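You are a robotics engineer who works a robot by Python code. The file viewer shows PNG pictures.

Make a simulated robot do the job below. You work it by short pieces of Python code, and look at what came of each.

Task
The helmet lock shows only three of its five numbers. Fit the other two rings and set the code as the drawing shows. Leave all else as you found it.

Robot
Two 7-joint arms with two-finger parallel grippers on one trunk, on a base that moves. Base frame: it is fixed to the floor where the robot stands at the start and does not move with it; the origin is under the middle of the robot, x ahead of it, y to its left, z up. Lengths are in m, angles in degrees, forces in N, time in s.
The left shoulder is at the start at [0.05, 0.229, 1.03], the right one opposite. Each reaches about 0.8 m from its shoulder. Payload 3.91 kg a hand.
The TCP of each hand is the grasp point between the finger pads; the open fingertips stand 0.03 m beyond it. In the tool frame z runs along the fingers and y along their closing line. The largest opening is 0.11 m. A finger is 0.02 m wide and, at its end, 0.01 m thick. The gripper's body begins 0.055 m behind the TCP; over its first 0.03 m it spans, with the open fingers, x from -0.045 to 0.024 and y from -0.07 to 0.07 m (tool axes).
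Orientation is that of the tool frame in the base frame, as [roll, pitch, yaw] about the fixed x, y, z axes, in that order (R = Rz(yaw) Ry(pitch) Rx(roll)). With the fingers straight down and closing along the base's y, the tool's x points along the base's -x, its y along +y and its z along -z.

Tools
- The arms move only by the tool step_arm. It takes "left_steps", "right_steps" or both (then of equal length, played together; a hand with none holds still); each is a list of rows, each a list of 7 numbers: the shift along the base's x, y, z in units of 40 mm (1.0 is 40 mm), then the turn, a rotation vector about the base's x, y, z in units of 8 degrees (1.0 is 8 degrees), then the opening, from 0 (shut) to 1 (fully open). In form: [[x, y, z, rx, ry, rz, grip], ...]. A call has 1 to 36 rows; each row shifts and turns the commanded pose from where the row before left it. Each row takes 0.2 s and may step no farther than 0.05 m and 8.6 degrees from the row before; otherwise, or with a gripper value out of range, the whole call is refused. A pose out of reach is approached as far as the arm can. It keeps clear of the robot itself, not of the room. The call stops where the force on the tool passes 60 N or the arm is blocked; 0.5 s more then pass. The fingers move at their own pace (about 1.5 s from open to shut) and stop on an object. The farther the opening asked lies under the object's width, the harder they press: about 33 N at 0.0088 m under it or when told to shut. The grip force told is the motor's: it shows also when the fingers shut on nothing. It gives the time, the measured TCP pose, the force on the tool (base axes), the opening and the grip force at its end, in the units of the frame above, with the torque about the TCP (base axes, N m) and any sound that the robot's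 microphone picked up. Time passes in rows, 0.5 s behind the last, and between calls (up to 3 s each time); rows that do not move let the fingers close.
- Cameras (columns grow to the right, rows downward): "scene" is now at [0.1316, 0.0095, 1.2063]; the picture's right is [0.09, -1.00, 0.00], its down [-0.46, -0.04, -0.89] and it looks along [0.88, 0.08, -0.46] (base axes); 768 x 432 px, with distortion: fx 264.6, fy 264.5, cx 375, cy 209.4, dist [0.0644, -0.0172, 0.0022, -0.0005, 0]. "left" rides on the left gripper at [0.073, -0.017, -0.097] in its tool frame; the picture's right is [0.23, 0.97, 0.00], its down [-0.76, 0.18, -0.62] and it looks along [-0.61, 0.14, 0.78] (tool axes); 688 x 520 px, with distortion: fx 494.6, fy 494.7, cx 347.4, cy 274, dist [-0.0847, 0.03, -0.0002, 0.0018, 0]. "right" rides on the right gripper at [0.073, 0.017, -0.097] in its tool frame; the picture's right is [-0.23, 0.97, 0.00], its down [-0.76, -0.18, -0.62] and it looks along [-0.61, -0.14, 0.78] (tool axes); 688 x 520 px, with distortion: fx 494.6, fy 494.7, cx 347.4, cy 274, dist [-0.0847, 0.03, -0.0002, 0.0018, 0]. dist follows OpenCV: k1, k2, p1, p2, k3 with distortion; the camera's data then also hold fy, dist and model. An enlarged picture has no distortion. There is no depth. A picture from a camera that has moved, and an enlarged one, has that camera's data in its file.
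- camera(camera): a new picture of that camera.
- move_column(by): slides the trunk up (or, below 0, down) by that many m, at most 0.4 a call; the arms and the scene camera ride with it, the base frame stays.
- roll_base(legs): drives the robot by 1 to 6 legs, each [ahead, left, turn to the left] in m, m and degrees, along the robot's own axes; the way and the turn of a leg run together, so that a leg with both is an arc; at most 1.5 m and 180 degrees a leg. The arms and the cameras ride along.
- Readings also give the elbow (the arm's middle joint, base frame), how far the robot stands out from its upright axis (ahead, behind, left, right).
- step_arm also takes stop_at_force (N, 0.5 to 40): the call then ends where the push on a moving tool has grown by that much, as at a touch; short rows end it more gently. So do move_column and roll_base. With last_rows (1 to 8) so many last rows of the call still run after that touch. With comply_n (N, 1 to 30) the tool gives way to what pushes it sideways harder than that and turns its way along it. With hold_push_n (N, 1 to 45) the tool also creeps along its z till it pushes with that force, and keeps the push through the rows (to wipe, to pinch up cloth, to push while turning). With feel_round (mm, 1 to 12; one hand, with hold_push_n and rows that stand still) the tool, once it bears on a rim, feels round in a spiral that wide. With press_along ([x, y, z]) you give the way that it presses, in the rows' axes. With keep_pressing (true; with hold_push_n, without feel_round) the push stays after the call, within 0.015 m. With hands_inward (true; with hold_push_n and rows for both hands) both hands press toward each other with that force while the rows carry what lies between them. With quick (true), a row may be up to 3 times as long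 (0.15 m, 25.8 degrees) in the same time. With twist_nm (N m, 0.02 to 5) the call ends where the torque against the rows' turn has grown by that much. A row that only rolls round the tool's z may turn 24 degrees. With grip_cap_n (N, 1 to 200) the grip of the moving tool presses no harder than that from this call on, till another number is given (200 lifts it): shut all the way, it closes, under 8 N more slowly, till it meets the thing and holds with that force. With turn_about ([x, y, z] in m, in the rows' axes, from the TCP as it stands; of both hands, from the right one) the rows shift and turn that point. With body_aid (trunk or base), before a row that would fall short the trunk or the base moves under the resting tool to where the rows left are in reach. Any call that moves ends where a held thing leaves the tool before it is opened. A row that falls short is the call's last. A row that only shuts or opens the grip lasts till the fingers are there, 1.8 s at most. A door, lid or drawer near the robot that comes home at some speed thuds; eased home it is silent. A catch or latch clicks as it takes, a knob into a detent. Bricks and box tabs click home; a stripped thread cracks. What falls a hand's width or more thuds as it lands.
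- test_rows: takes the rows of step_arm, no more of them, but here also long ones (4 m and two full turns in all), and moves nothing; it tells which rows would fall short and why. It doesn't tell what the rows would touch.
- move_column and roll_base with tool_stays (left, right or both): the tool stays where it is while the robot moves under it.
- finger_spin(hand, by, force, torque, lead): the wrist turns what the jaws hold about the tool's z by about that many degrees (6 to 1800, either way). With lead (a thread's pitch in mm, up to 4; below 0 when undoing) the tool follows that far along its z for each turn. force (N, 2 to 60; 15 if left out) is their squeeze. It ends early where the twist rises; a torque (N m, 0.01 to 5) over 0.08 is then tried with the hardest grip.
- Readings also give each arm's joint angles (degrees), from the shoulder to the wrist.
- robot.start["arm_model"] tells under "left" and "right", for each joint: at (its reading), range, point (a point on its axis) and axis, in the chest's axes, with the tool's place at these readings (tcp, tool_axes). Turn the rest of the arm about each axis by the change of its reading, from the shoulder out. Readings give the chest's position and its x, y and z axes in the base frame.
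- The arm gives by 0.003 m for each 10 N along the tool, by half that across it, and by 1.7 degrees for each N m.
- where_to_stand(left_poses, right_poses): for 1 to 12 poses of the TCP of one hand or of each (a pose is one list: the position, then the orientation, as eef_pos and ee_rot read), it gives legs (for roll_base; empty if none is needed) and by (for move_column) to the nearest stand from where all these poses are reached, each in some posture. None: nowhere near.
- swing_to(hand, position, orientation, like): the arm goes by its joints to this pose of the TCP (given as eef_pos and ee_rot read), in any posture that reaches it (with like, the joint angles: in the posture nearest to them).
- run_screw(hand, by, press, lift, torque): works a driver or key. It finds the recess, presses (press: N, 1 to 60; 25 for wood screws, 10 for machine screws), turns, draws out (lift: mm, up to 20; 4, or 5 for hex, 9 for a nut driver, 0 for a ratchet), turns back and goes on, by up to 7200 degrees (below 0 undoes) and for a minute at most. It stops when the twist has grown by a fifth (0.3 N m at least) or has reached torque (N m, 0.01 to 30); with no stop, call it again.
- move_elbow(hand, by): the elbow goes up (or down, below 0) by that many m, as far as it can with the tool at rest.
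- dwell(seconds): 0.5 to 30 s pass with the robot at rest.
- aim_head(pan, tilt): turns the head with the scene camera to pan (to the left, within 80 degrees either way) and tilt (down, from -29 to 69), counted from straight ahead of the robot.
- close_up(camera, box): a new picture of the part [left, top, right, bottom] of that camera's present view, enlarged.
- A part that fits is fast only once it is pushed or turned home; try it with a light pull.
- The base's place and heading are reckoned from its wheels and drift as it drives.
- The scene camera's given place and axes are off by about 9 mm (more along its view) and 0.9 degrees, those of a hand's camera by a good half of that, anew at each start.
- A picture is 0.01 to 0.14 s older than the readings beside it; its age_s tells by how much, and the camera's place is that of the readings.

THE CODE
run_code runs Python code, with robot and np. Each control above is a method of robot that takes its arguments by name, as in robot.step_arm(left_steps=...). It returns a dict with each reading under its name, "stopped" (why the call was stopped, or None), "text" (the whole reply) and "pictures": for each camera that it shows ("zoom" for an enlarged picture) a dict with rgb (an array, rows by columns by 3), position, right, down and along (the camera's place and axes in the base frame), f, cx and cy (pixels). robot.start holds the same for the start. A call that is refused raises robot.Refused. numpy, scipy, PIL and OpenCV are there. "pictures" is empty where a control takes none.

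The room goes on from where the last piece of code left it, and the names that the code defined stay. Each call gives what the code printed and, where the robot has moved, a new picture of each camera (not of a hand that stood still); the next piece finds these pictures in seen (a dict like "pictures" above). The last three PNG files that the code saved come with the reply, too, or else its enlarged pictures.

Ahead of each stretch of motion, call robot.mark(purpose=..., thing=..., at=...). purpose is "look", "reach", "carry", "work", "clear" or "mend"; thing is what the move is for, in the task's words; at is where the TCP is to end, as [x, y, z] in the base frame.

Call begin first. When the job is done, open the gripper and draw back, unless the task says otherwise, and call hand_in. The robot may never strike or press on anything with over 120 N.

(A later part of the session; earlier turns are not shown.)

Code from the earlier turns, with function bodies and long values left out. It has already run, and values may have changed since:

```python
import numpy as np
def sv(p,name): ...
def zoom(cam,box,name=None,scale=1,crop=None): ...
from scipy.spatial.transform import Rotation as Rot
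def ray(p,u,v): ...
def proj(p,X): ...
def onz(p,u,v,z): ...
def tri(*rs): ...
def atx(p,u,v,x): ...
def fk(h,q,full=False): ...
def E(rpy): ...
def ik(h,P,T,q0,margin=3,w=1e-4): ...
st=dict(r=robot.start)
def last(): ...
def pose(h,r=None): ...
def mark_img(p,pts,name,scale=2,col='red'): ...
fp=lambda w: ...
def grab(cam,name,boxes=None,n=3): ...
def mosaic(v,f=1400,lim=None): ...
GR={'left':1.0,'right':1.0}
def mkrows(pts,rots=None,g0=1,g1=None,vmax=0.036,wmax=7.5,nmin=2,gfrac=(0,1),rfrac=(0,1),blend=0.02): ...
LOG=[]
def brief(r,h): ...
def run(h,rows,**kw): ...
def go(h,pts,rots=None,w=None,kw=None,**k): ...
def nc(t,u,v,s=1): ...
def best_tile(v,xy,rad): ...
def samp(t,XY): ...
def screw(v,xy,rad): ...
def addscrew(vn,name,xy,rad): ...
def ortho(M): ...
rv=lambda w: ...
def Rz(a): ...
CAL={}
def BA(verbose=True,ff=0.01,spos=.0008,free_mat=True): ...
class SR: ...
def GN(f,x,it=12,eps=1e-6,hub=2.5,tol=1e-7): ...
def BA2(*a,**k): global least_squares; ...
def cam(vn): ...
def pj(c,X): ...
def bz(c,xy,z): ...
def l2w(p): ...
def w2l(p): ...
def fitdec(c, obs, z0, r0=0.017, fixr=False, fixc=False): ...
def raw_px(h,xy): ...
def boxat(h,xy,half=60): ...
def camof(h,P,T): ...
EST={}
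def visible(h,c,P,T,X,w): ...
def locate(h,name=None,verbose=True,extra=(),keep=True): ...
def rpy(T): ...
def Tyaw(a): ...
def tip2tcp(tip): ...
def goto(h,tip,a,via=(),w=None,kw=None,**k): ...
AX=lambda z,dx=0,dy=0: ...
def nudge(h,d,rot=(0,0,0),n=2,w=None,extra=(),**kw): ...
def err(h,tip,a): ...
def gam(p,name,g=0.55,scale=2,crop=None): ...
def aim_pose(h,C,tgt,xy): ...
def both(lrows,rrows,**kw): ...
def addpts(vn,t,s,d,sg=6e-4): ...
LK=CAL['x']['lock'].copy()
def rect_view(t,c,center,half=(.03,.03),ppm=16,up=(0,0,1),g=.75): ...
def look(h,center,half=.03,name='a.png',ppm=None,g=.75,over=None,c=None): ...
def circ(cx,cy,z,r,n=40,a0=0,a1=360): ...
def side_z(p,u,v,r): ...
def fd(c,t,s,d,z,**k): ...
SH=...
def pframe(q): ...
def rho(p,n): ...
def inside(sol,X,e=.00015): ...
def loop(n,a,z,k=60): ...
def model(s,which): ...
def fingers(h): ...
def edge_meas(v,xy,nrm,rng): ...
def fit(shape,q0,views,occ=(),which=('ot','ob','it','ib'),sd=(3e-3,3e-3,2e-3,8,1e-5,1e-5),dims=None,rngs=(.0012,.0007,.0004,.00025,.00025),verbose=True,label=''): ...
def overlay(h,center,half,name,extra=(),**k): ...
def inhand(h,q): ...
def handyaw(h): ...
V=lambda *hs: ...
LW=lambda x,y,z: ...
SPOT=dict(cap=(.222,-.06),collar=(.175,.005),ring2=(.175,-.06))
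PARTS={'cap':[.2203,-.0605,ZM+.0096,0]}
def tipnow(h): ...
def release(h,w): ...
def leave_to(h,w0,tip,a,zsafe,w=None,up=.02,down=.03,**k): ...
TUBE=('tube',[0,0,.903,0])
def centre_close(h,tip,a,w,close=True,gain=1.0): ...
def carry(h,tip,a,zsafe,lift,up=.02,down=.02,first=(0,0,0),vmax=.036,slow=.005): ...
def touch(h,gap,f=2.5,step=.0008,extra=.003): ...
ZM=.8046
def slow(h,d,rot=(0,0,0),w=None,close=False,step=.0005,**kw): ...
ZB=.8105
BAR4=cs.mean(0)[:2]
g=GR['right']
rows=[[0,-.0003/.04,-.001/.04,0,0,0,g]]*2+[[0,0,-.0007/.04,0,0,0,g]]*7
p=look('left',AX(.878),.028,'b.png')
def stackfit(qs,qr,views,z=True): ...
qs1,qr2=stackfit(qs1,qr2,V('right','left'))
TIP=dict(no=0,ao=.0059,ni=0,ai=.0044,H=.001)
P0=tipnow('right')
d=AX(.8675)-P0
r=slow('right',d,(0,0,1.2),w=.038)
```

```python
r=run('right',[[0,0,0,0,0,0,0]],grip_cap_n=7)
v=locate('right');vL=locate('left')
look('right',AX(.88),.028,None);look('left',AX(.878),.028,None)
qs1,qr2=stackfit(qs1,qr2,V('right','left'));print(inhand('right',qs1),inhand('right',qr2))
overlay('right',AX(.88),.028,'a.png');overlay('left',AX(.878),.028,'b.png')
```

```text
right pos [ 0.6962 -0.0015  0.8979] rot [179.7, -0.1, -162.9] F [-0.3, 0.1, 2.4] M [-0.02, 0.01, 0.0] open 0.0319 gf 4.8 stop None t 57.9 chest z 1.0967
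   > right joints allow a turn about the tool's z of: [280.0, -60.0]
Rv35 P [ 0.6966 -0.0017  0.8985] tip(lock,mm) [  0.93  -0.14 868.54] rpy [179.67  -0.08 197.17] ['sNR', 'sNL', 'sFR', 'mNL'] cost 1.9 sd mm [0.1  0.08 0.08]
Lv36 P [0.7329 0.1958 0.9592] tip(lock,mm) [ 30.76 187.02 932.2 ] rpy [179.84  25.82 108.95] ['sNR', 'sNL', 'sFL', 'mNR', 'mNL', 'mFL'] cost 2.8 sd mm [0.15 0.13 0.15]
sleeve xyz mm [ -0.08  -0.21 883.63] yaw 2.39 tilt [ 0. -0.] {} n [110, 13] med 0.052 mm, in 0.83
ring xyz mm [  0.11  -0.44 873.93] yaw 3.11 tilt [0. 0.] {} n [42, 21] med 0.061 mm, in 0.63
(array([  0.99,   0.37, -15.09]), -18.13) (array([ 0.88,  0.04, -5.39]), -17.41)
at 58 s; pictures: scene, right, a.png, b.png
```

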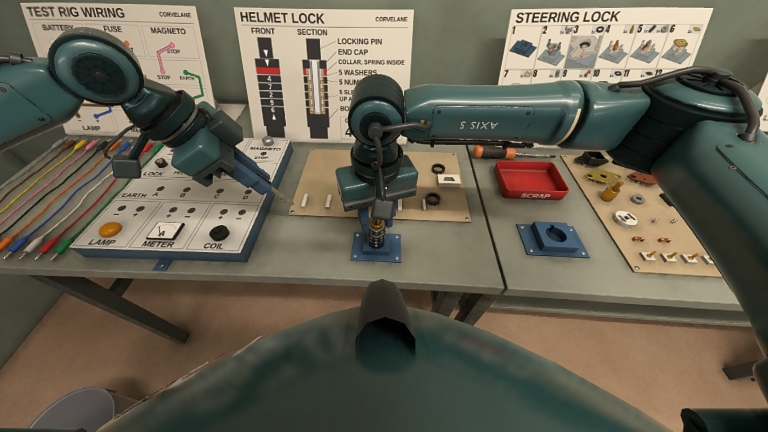

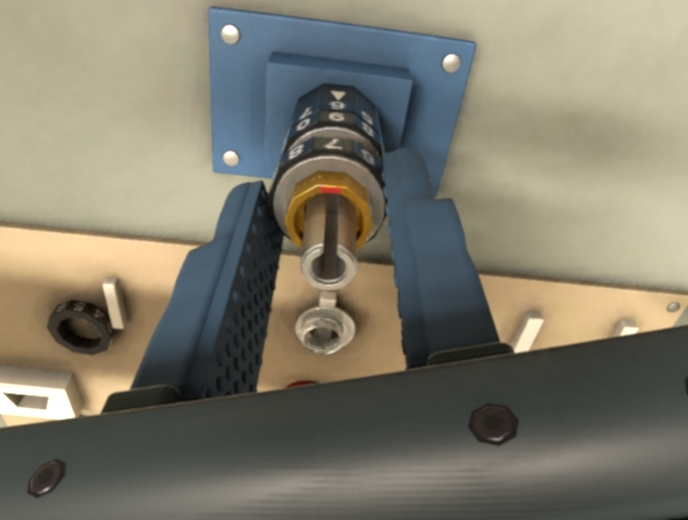

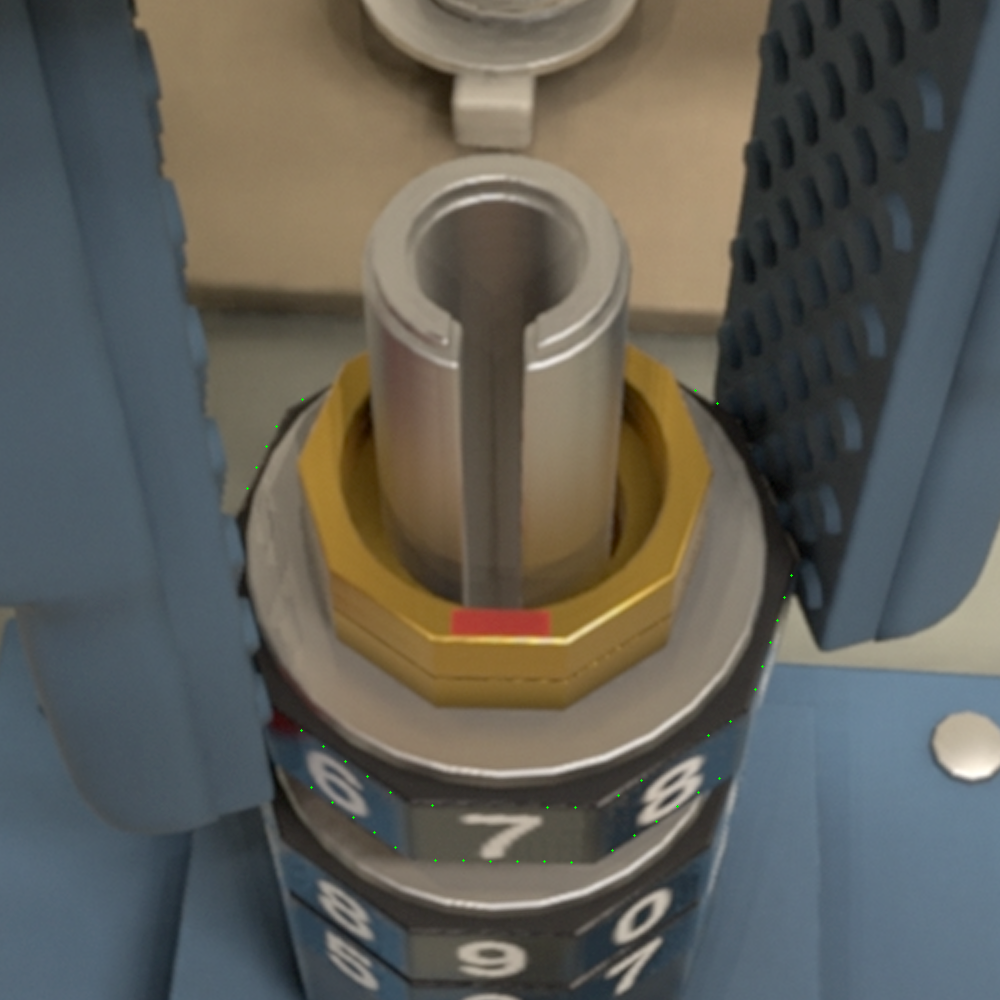

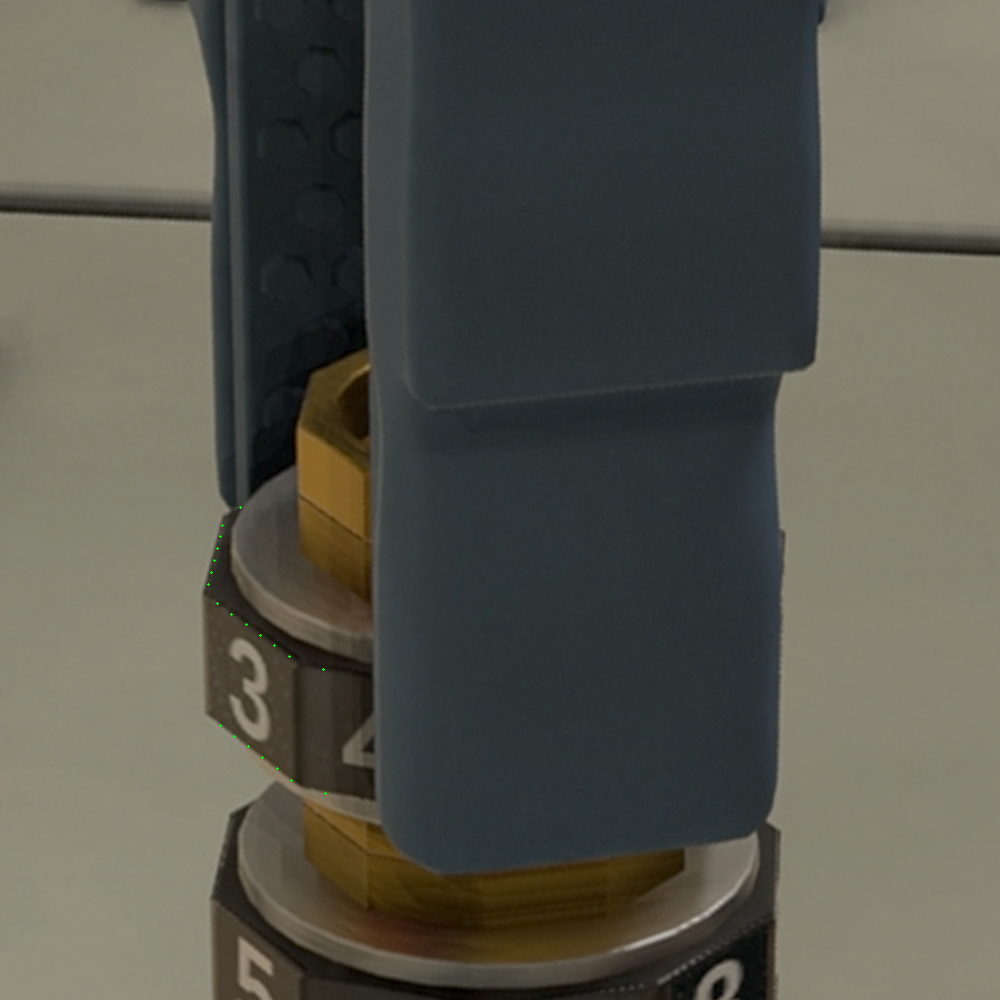

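```python
robot.mark(purpose='carry',thing='number ring 7 with its washer and the top sleeve',at=list(tip2tcp(LW(*SPOT['ring2'],.8068))))
P0=tipnow('right');Q2_HOME=(qs1.copy(),qr2.copy())
rows=[[0,.0002/.04,s/.04,0,0,0,0] for s in(.001,.0015)]+[[0,0,s/.04,0,0,0,0] for s in(.002,.0025,.003,.003)]
r=run('right',rows,grip_cap_n=12)
v=locate('right');vL=locate('left');dd=tipnow('right')-P0;print('moved',dd*1000)
look('right',AX(.89),.028,None);look('left',AX(.885),.03,None)
sh=np.r_[dd@Rz(LK[2]),0,0,0]
qs1,qr2=stackfit(qs1+sh*[.5,.5,1,0,0,0],qr2+sh,V('right','left'));print(inhand('right',qs1),inhand('right',qr2))
overlay('right',AX(.89),.028,'a.png');overlay('left',AX(.885),.03,'b.png')
```

```text
right pos [ 0.697  -0.0002  0.9109] rot [179.7, 0.0, -162.4] F [-0.1, 0.9, 0.6] M [-0.01, -0.01, 0.02] open 0.0312 gf 9.3 stop None t 59.4 chest z 1.0966
   > right joints allow a turn about the tool's z of: [280.0, -60.0]
Rv37 P [ 0.6964 -0.      0.9111] tip(lock,mm) [  0.63   1.54 881.13] rpy [179.71  -0.04 197.65] ['sNR', 'sNL', 'sFR', 'mNL'] cost 1.4 sd mm [0.11 0.09 0.09]
Lv38 P [0.733  0.1958 0.9592] tip(lock,mm) [ 30.81 187.   932.18] rpy [179.85  25.82 108.96] ['sNR', 'sNL', 'sFL', 'mNL', 'mFL'] cost 2.0 sd mm [0.15 0.15 0.16]
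moved [-0.2013  1.6919 12.5902]
sleeve xyz mm [ -0.17   0.49 896.12] yaw 3.17 tilt [ 0. -0.] {} n [112, 14] med 0.050 mm, in 0.87
ring xyz mm [ -0.1    1.19 886.43] yaw 3.59 tilt [0. 0.] {} n [40, 22] med 0.058 mm, in 0.60
(array([  1.13,  -0.62, -15.  ]), -17.82) (array([ 0.82, -0.04, -5.3 ]), -17.39)
at 59 s; pictures: scene, right, a.png, b.png
```

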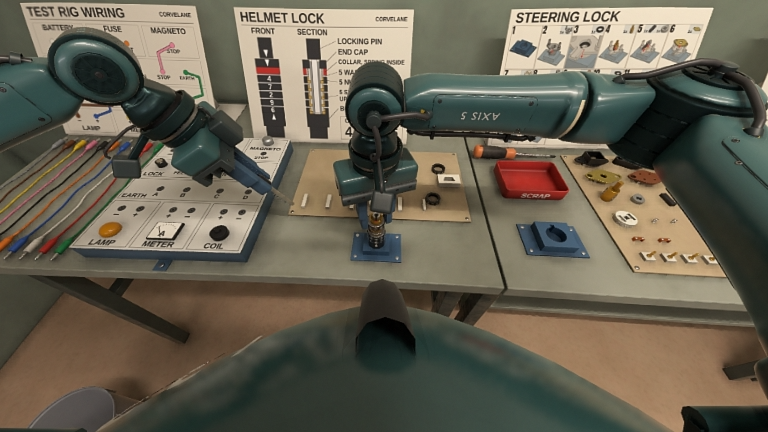

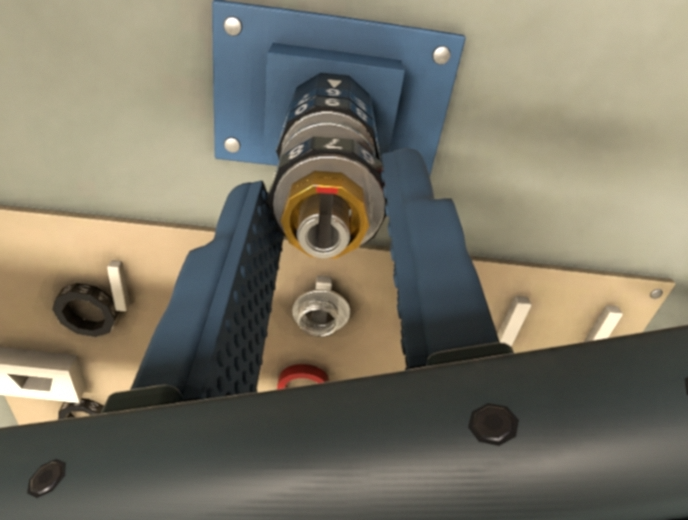

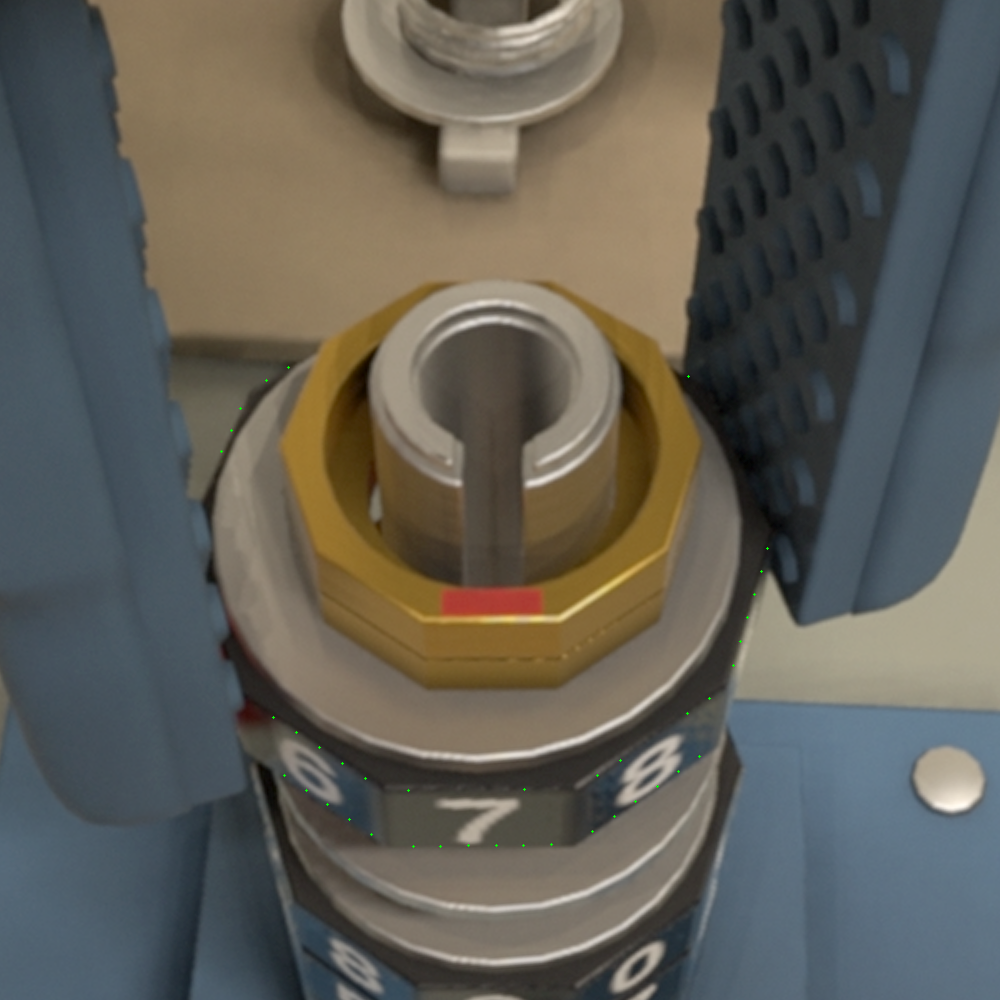

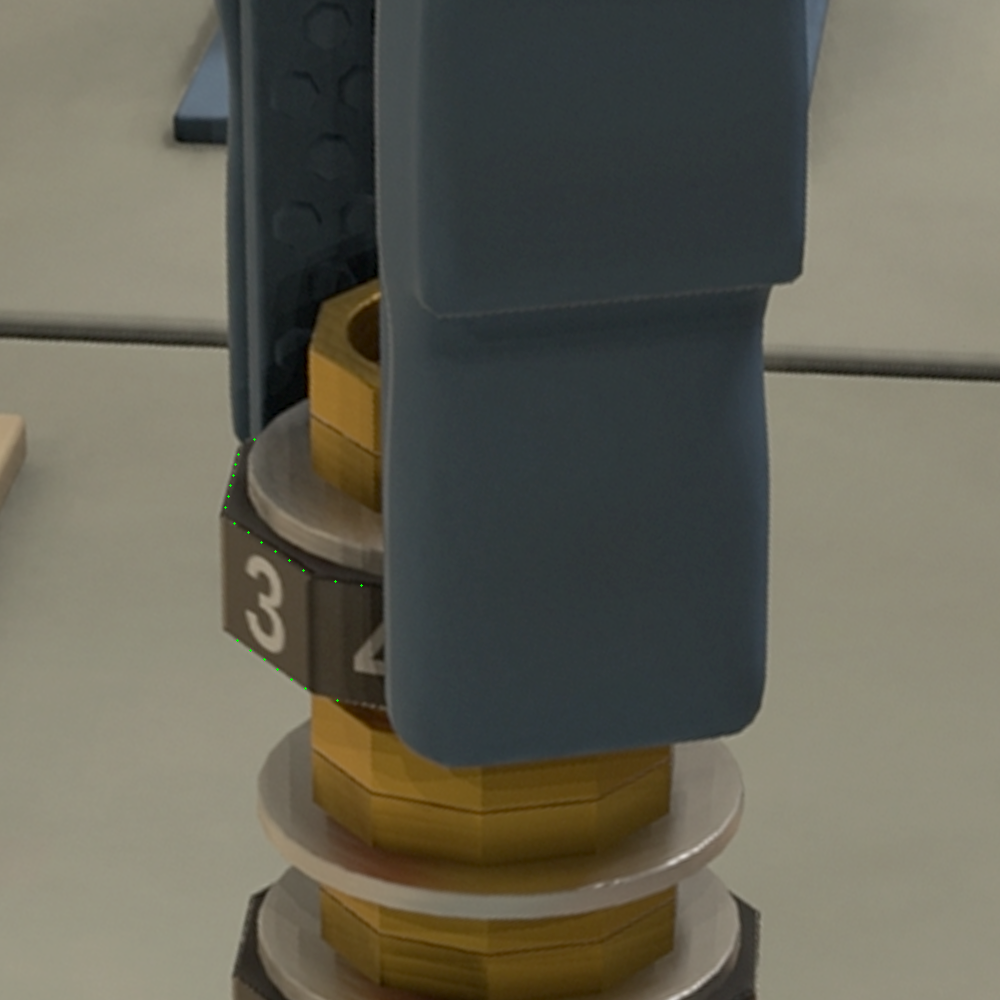

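```python
r=carry('right',LW(*SPOT['ring2'],.811),19.5,.93,.024,up=.008,vmax=.028,slow=.004)
v=locate('right')
look('right',LW(*SPOT['ring2'],.818),.028,None)
q0=np.r_[w2l(tipnow('right'))[0],0,0,0]
F=fingers('right')
qs=fit('sleeve',q0+[-.001,-.001,.015,1.5,0,0],V('right'),occ=[F],which=('ot','ob','it'),sd=(2e-3,2e-3,1e-5,5))
qr=fit('ring',q0+[-.0008,-.0003,.0053,2,0,0],V('right'),occ=[F,('sleeve',qs),('washer',q0+[-.0008,-.0003,.007,2,0,0])],which=('ot','ob'),sd=(1e-3,1e-3,1e-5,5),rngs=(.0007,.0004,.00025))
print(inhand('right',qs),inhand('right',qr))
p=look('right',LW(*SPOT['ring2'],.818),.028,'a.png')
r=touch('right',tipnow('right')[2]-.8069,f=2)
v=locate('right')
p=look('right',LW(*SPOT['ring2'],.815),.028,'b.png');p=look('left',AX(.875),.03,'c.png')
```

```text
right pos [ 0.8687 -0.072   0.8395] rot [-179.8, 0.2, -163.9] F [-1.0, -0.7, 0.2] M [-0.02, 0.0, 0.0] open 0.0312 gf 10.0 stop None t 64.0 chest z 1.0966
   > right joints allow a turn about the tool's z of: [320.0, -20.0]
Rv39 P [ 0.8675 -0.0724  0.8402] tip(lock,mm) [175.84 -61.01 810.24] rpy [180.25   0.15 196.1 ] ['mFR'] cost 3.6 sd mm [0.43 0.34 0.35]
sleeve xyz mm [174.59 -61.3  825.24] yaw 1.71 tilt [-0. -0.] {} n [137] med 0.037 mm, in 0.89
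ring xyz mm [175.03 -61.3  815.54] yaw 2.20 tilt [-0.  0.] {} n [39] med 0.068 mm, in 0.67
(array([  1.23,   0.07, -15.  ]), -17.73) (array([ 0.84, -0.03, -5.3 ]), -17.24)
right pos [ 0.8672 -0.072   0.836 ] rot [-179.8, 0.2, -163.8] F [-0.3, -0.3, -0.2] M [0.0, -0.01, 0.04] open 0.0312 gf 9.4 stop stopped in row 8 (right hand): the force on the tool changed by as much as was asked; the commanded pose now lies on the row's line, as far along as the tool got t 66.1 chest z 1.0966
   > right joints allow a turn about the tool's z of: [320.0, -20.0]
   > stopped in row 8 (right hand): the force on the tool changed by as much as was asked; the commanded pose now lies on the row's line, as far along as the tool got
Rv40 P [ 0.8676 -0.0726  0.837 ] tip(lock,mm) [175.97 -61.15 806.99] rpy [180.24   0.16 196.2 ] ['mFR'] cost 2.0 sd mm [0.43 0.34 0.34]
at 66 s; pictures: scene, right, a.png, b.png, c.png
```

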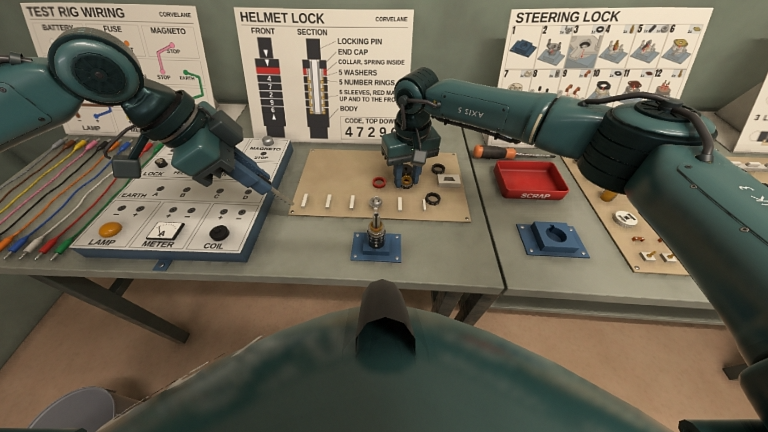

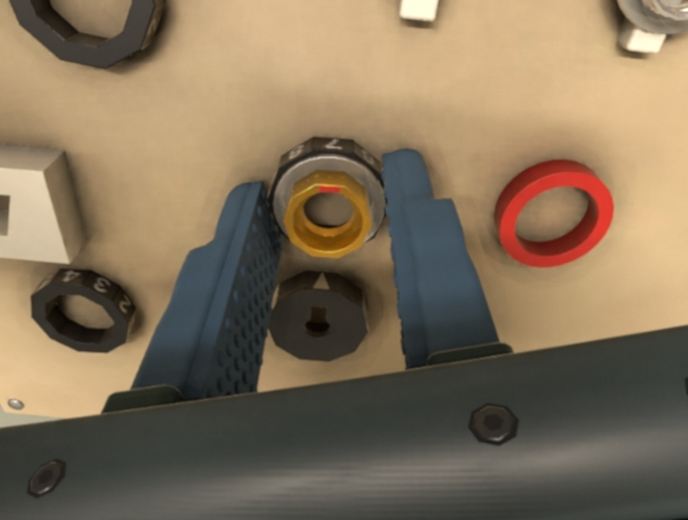

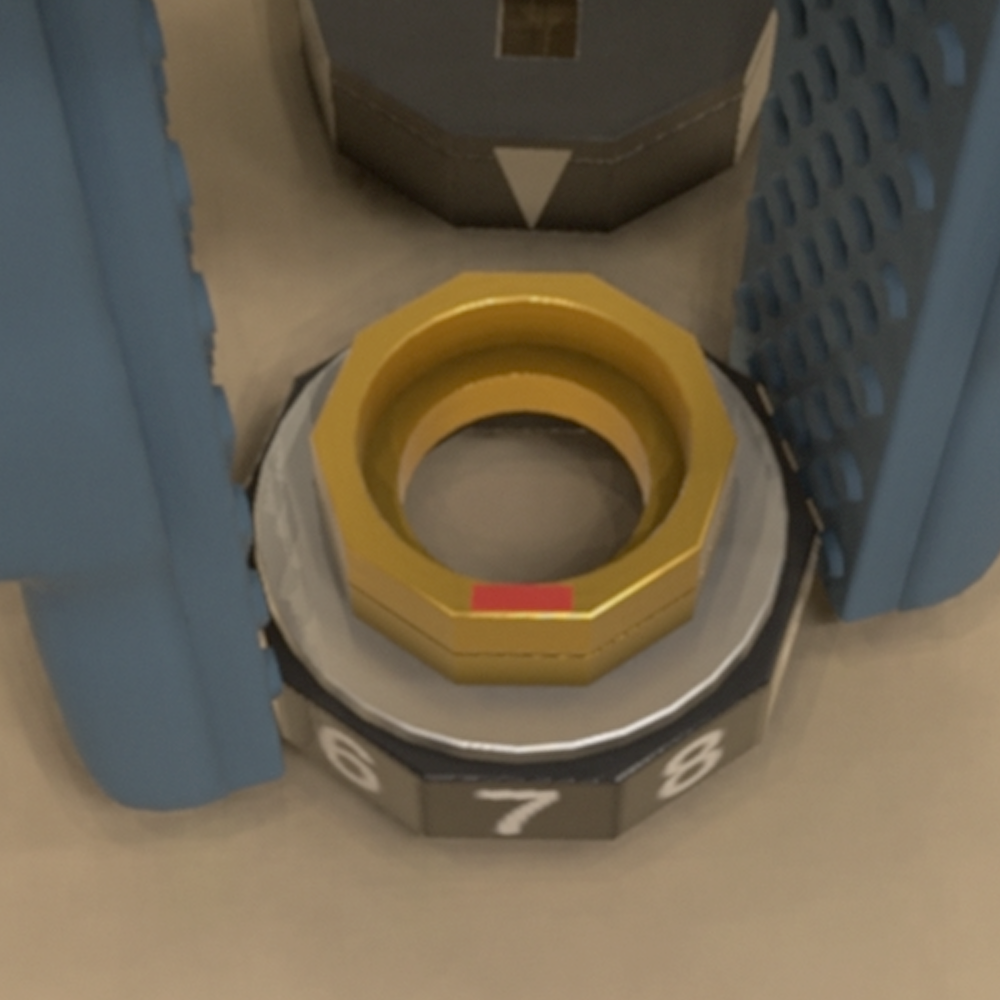

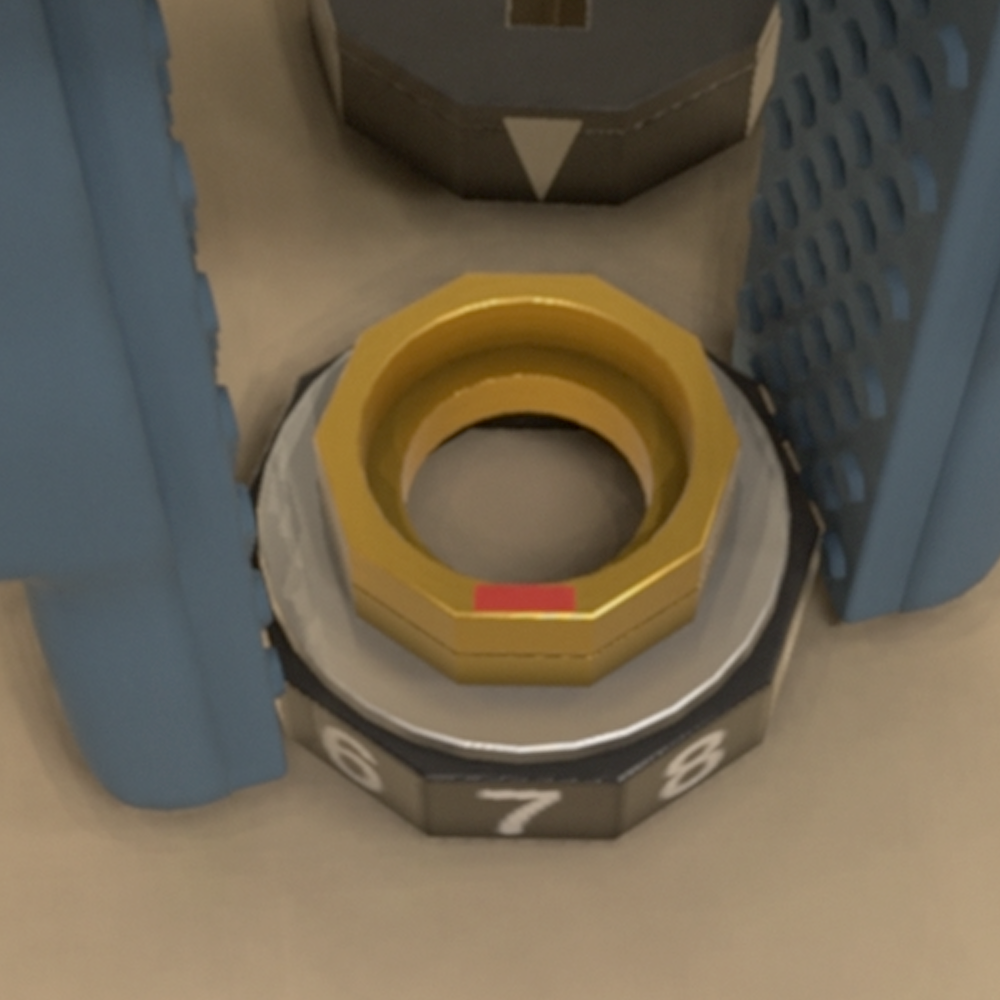

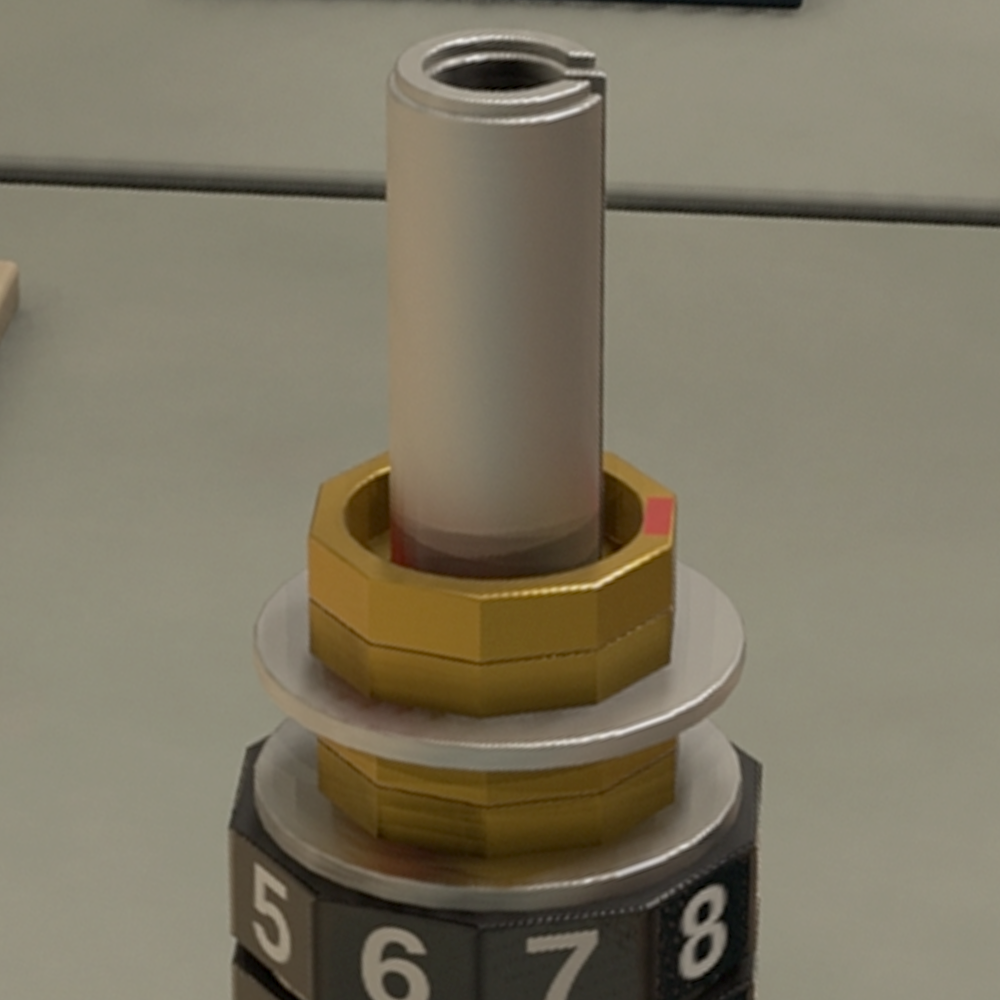

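```python
PARTS['ring2']=[.1751,-.0614,ZM+.0076,2.0]
robot.mark(purpose='clear',thing='number ring 7',at=list(EST['right'][0]))
release('right',.043)
v=locate('right');p=look('right',LW(*SPOT['ring2'],.815),.028,'c.png')
robot.mark(purpose='reach',thing='third washer with the second sleeve',at=list(tip2tcp(AX(.8625))))
r=leave_to('right',None,AX(.8625),0,.935,up=.02,down=.035)
v=locate('right');vL=locate('left')
look('right',AX(.872),.028,None);look('left',AX(.87),.028,None)
def wsfit(qs,qw,views,z=True):
    F=fingers('right')
    qs=fit('sleeve',qs,views,occ=[TUBE,F],which=('ot','ob','it'),sd=(1e-3,1e-3,1e-3 if z else 1e-5,5),rngs=(.0009,.0006,.0004,.00025,.00025))
    qw=fit('washer',[qw[0],qw[1],qs[2]-.008,0],views,occ=[TUBE,F,('sleeve',qs)],which=('ot','ob'),sd=(1e-3,1e-3,1e-4,1e-3),rngs=(.0009,.0006,.0004,.00025,.00025))
    return qs,qw
qs2,qw3=wsfit([0,0,.874,2],[0,0,.866,0],V('right','left'));print(inhand('right',qs2),inhand('right',qw3))
overlay('right',AX(.872),.028,'a.png');overlay('left',AX(.87),.028,'b.png')
```

```text
right pos [ 0.8672 -0.072   0.836 ] rot [-179.8, 0.2, -163.8] F [-0.5, 0.2, 0.7] M [-0.01, 0.02, 0.0] open 0.0425 gf 0.0 stop None t 66.6 chest z 1.0966
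   > right joints allow a turn about the tool's z of: [320.0, -20.0]
Rv41 P [ 0.8676 -0.0726  0.837 ] tip(lock,mm) [175.95 -61.12 806.97] rpy [180.24   0.16 196.2 ] ['mFR'] cost 1.9 sd mm [0.43 0.34 0.34]
right pos [0.6976 0.0005 0.8933] rot [180.0, -0.2, 176.3] F [0.0, 0.3, 0.1] M [0.0, 0.01, -0.01] open 0.0425 gf 0.1 stop None t 69.9 chest z 1.0966
   > right joints allow a turn about the tool's z of: [260.0, -80.0]
Rv42 P [ 0.6974 -0.0004  0.8931] tip(lock,mm) [  1.68   1.05 863.07] rpy [180.04  -0.12 176.26] ['sNR', 'sNL', 'mNR'] cost 2.4 sd mm [0.11 0.08 0.11]
Lv43 P [0.733  0.1959 0.9592] tip(lock,mm) [ 30.81 187.05 932.17] rpy [179.85  25.82 108.95] ['sNR', 'sNL', 'sFL', 'mNL', 'mFL'] cost 2.7 sd mm [0.15 0.15 0.16]
sleeve xyz mm [  0.16   0.68 874.24] yaw 2.83 tilt [-0.  0.] {} n [109, 15] med 0.056 mm, in 0.74
washer xyz mm [ -0.15   0.56 866.35] yaw 0.00 tilt [0. 0.] {} n [61, 26] med 0.050 mm, in 0.76
(array([  1.53,  -0.39, -11.16]), 3.23) (array([ 1.83, -0.51, -3.28]), 0.4)
at 70 s; pictures: scene, right, c.png, a.png, b.png
```

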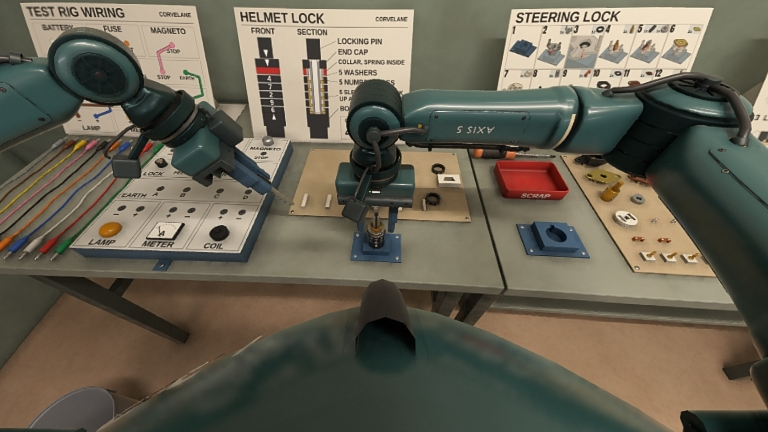

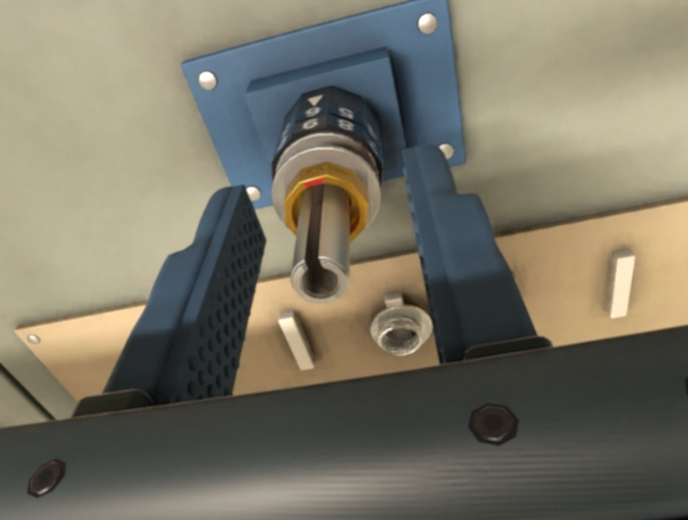

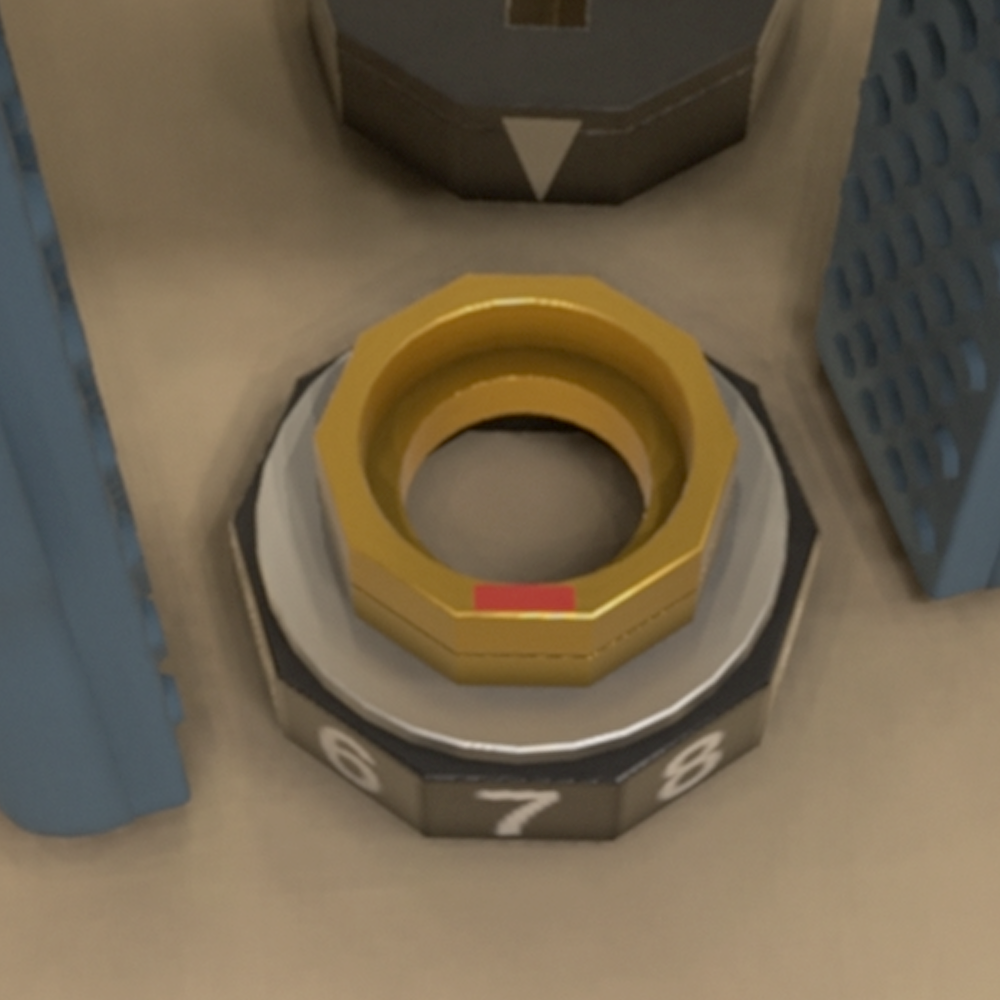

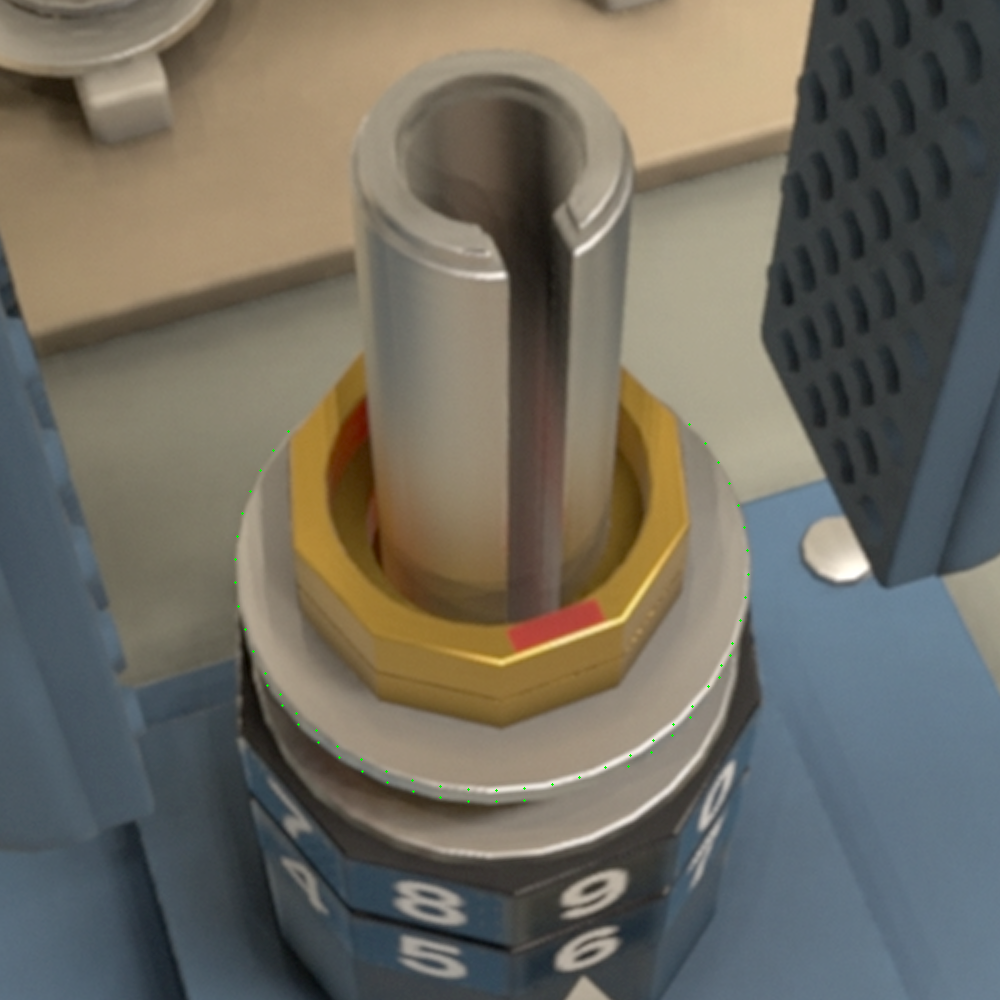

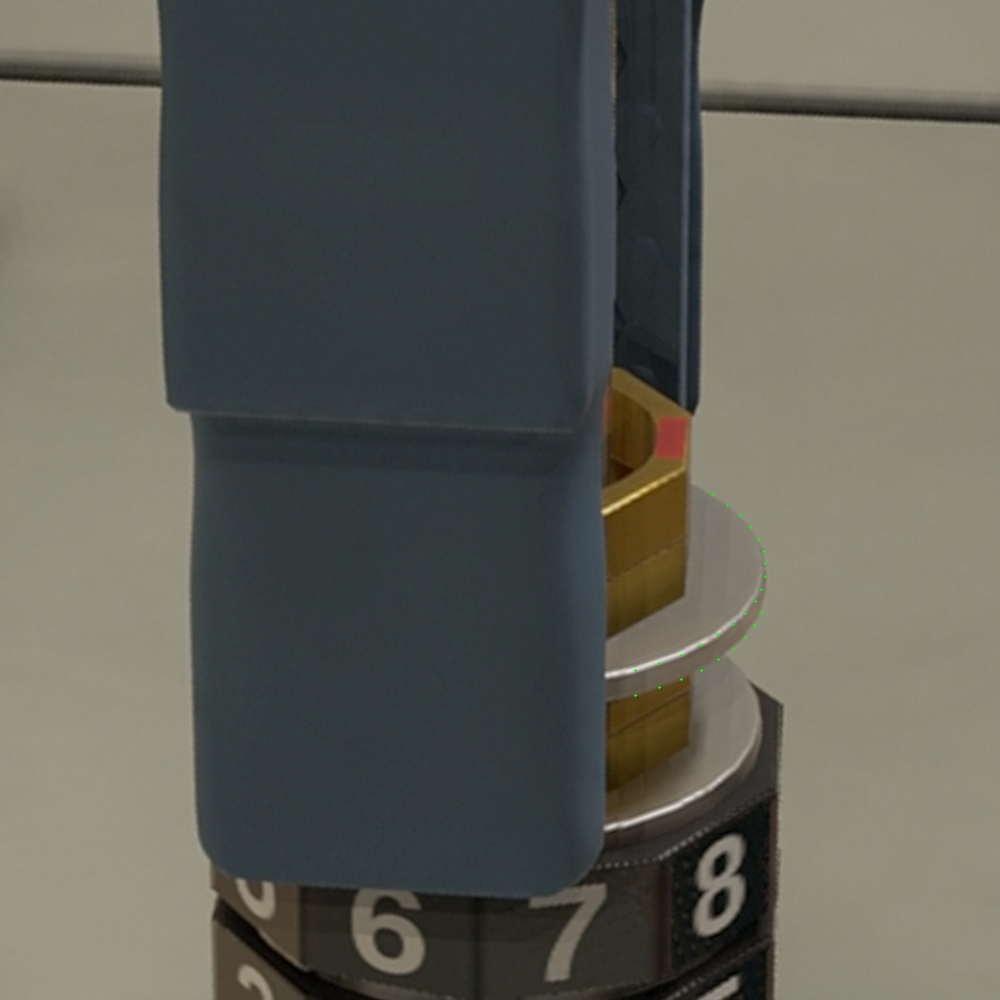

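```python
def jac(h,q):
    P,T=fk(h,q);tp=P+T@[0,0,.03];J=[]
    for j in range(7):
        q2=np.array(q,float);q2[j]+=.01;P2,T2=fk(h,q2)
        J.append(np.r_[(P2+T2@[0,0,.03]-tp)*1000,np.degrees(Rot.from_matrix(T2@T.T).as_rotvec())]/.01)
    return np.array(J).T
q=st['r']['right_joint angles'];J=jac('right',q);print(q);print(np.round(J*.1,3))
Jp=np.linalg.pinv(J);print('per mm x,y,z');print(np.round(Jp[:,:3].T,3));print('null',np.round(np.linalg.svd(J)[2][-1],2))
def dpose(a,b):
    Pa,Ta=CAL['C'][a][2:];Pb,Tb=CAL['C'][b][2:]
    return np.r_[(Pb+Tb@[0,0,.03]-Pa-Ta@[0,0,.03])*1000,np.degrees(Rot.from_matrix(Tb@Ta.T).as_rotvec())]
RL=[l for l in LOG if l[0]=='right']
for a,b,i in[('Rv7','Rv9',1),('Rv19','Rv21',11),('Rv24','Rv26',16),('Rv32','Rv34',21),('Rv35','Rv37',23)]:
    c=RL[i][1]*[1000,1000,1000,1,1,1];ex=dpose(a,b)-c;Ji=jac('right',RL[i][3]['right_joint angles']);Jp=np.linalg.pinv(Ji)
    print(a,'cmd',np.round(c,2),'extra',np.round(ex,2));print('   dq cmd',np.round(Jp@c,2),' dq extra',np.round(Jp@ex,2))
```

```text
[86.8, 16.1, -89.3, 103.4, -93.0, 90.5, -89.1]
[[ 0.41   0.404  0.135 -0.516 -0.384 -0.018 -0.   ]
 [ 0.    -0.61   0.362  0.079  0.018 -0.384  0.   ]
 [ 0.588 -0.023  0.551  0.028  0.    -0.     0.   ]
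 [ 0.    -0.006  0.096  0.005  0.005 -0.1   -0.   ]
 [-0.1   -0.    -0.028 -0.001  0.1    0.005  0.   ]
 [-0.    -0.1   -0.005  0.1    0.001  0.    -0.1  ]]
per mm x,y,z
[[ 0.005 -0.021  0.004 -0.208  0.004 -0.006 -0.187]
 [ 0.001 -0.184 -0.001 -0.143 -0.001  0.001  0.041]
 [ 0.091  0.     0.084  0.009  0.11   0.086  0.006]]
null [ 0.52  0.01 -0.56  0.    0.39 -0.52  0.03]
Rv7 cmd [ -0.84   0.02 -21.08  -0.07  -0.31  -0.06] extra [-0.76  0.38  0.33  0.04 -0.26  0.15]
   dq cmd [-1.83 -0.01 -1.86  0.62 -2.6  -1.84  0.6 ]  dq extra [ 0.08 -0.01 -0.    0.33 -0.19 -0.07  0.19]
Rv19 cmd [ 0.26 -2.61  1.02  0.06  0.04  0.03] extra [ 0.54 -1.03  0.74  0.43 -0.05 -0.06]
   dq cmd [ 0.06  0.52  0.12  0.31  0.14  0.05 -0.23]  dq extra [-0.05  0.49  0.18  0.3  -0.03 -0.26 -0.13]
Rv24 cmd [-1.58 -0.14  1.27  0.    0.    0.  ] extra [-0.01 -0.94  0.68  0.    0.    0.04]
   dq cmd [0.11 0.06 0.11 0.34 0.15 0.11 0.29]  dq extra [ 0.06  0.17  0.06  0.13  0.08  0.06 -0.07]
Rv32 cmd [ 0.88  0.77 -0.08  0.    0.    1.2 ] extra [ 0.73 -0.1   1.08 -0.04  0.01 -0.18]
   dq cmd [ 0.01 -0.16 -0.02 -0.3   0.   -0.02 -1.33]  dq extra [ 0.11 -0.02  0.09 -0.15  0.13  0.12  0.04]
Rv35 cmd [ 0.   0.4 13.   0.   0.   0. ] extra [-0.2   1.29 -0.41 -0.02 -0.05  0.48]
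   dq cmd [ 1.19 -0.1   1.09 -0.08  1.44  1.11  0.05]  dq extra [-0.02 -0.24 -0.06 -0.11 -0.09 -0.03 -0.35]
at 70 s; pictures: none, as the robot has not moved
```

```python
DATA=[]
def nd(d,rot=(0,0,0),w=None,step=.0005,h='right',**kw):
    a=EST[h][2];r=slow(h,d,rot,w=w,step=step,**kw);v=locate(h);b=EST[h][2]
    if a: ex=dpose(a,b)-np.r_[np.array(d)*1000,rot];print('extra',np.round(ex,2));DATA.append((a,b,np.r_[np.array(d)*1000,rot],ex))
    return r
r=nd([-.0012,-.0003,-.0012],w=.036)
look('right',AX(.872),.028,None)
qs2,qw3=wsfit(qs2,qw3,V('right'),z=False);print(inhand('right',qs2),inhand('right',qw3))
overlay('right',AX(.872),.028,'a.png')
```

```text
nudge mm [-1.2 -0.3 -1.2] [0 0 0]
right pos [0.6949 0.0011 0.8919] rot [180.0, -0.1, 176.3] F [0.3, 0.1, 0.3] M [0.0, 0.0, 0.01] open 0.0355 gf 0.0 stop None t 71.2 chest z 1.0966
   > right joints allow a turn about the tool's z of: [260.0, -80.0]
Rv44 P [ 0.6954 -0.0005  0.8911] tip(lock,mm) [ -0.36   0.86 861.12] rpy [180.02  -0.08 176.26] ['sNR', 'sNL', 'sFL', 'mNR'] cost 3.5 sd mm [0.09 0.07 0.08]
extra [-0.85  0.22 -0.75  0.02 -0.04 -0.  ]
sleeve xyz mm [  0.13   0.67 874.24] yaw 2.80 tilt [-0. -0.] {} n [110] med 0.057 mm, in 0.75
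washer xyz mm [ -0.18   0.5  866.24] yaw 0.00 tilt [-0. -0.] {} n [61] med 0.052 mm, in 0.82
(array([ -0.48,  -0.19, -13.12]), 3.21) (array([-0.18, -0.36, -5.11]), 0.4)
at 71 s; pictures: scene, right, a.png
```

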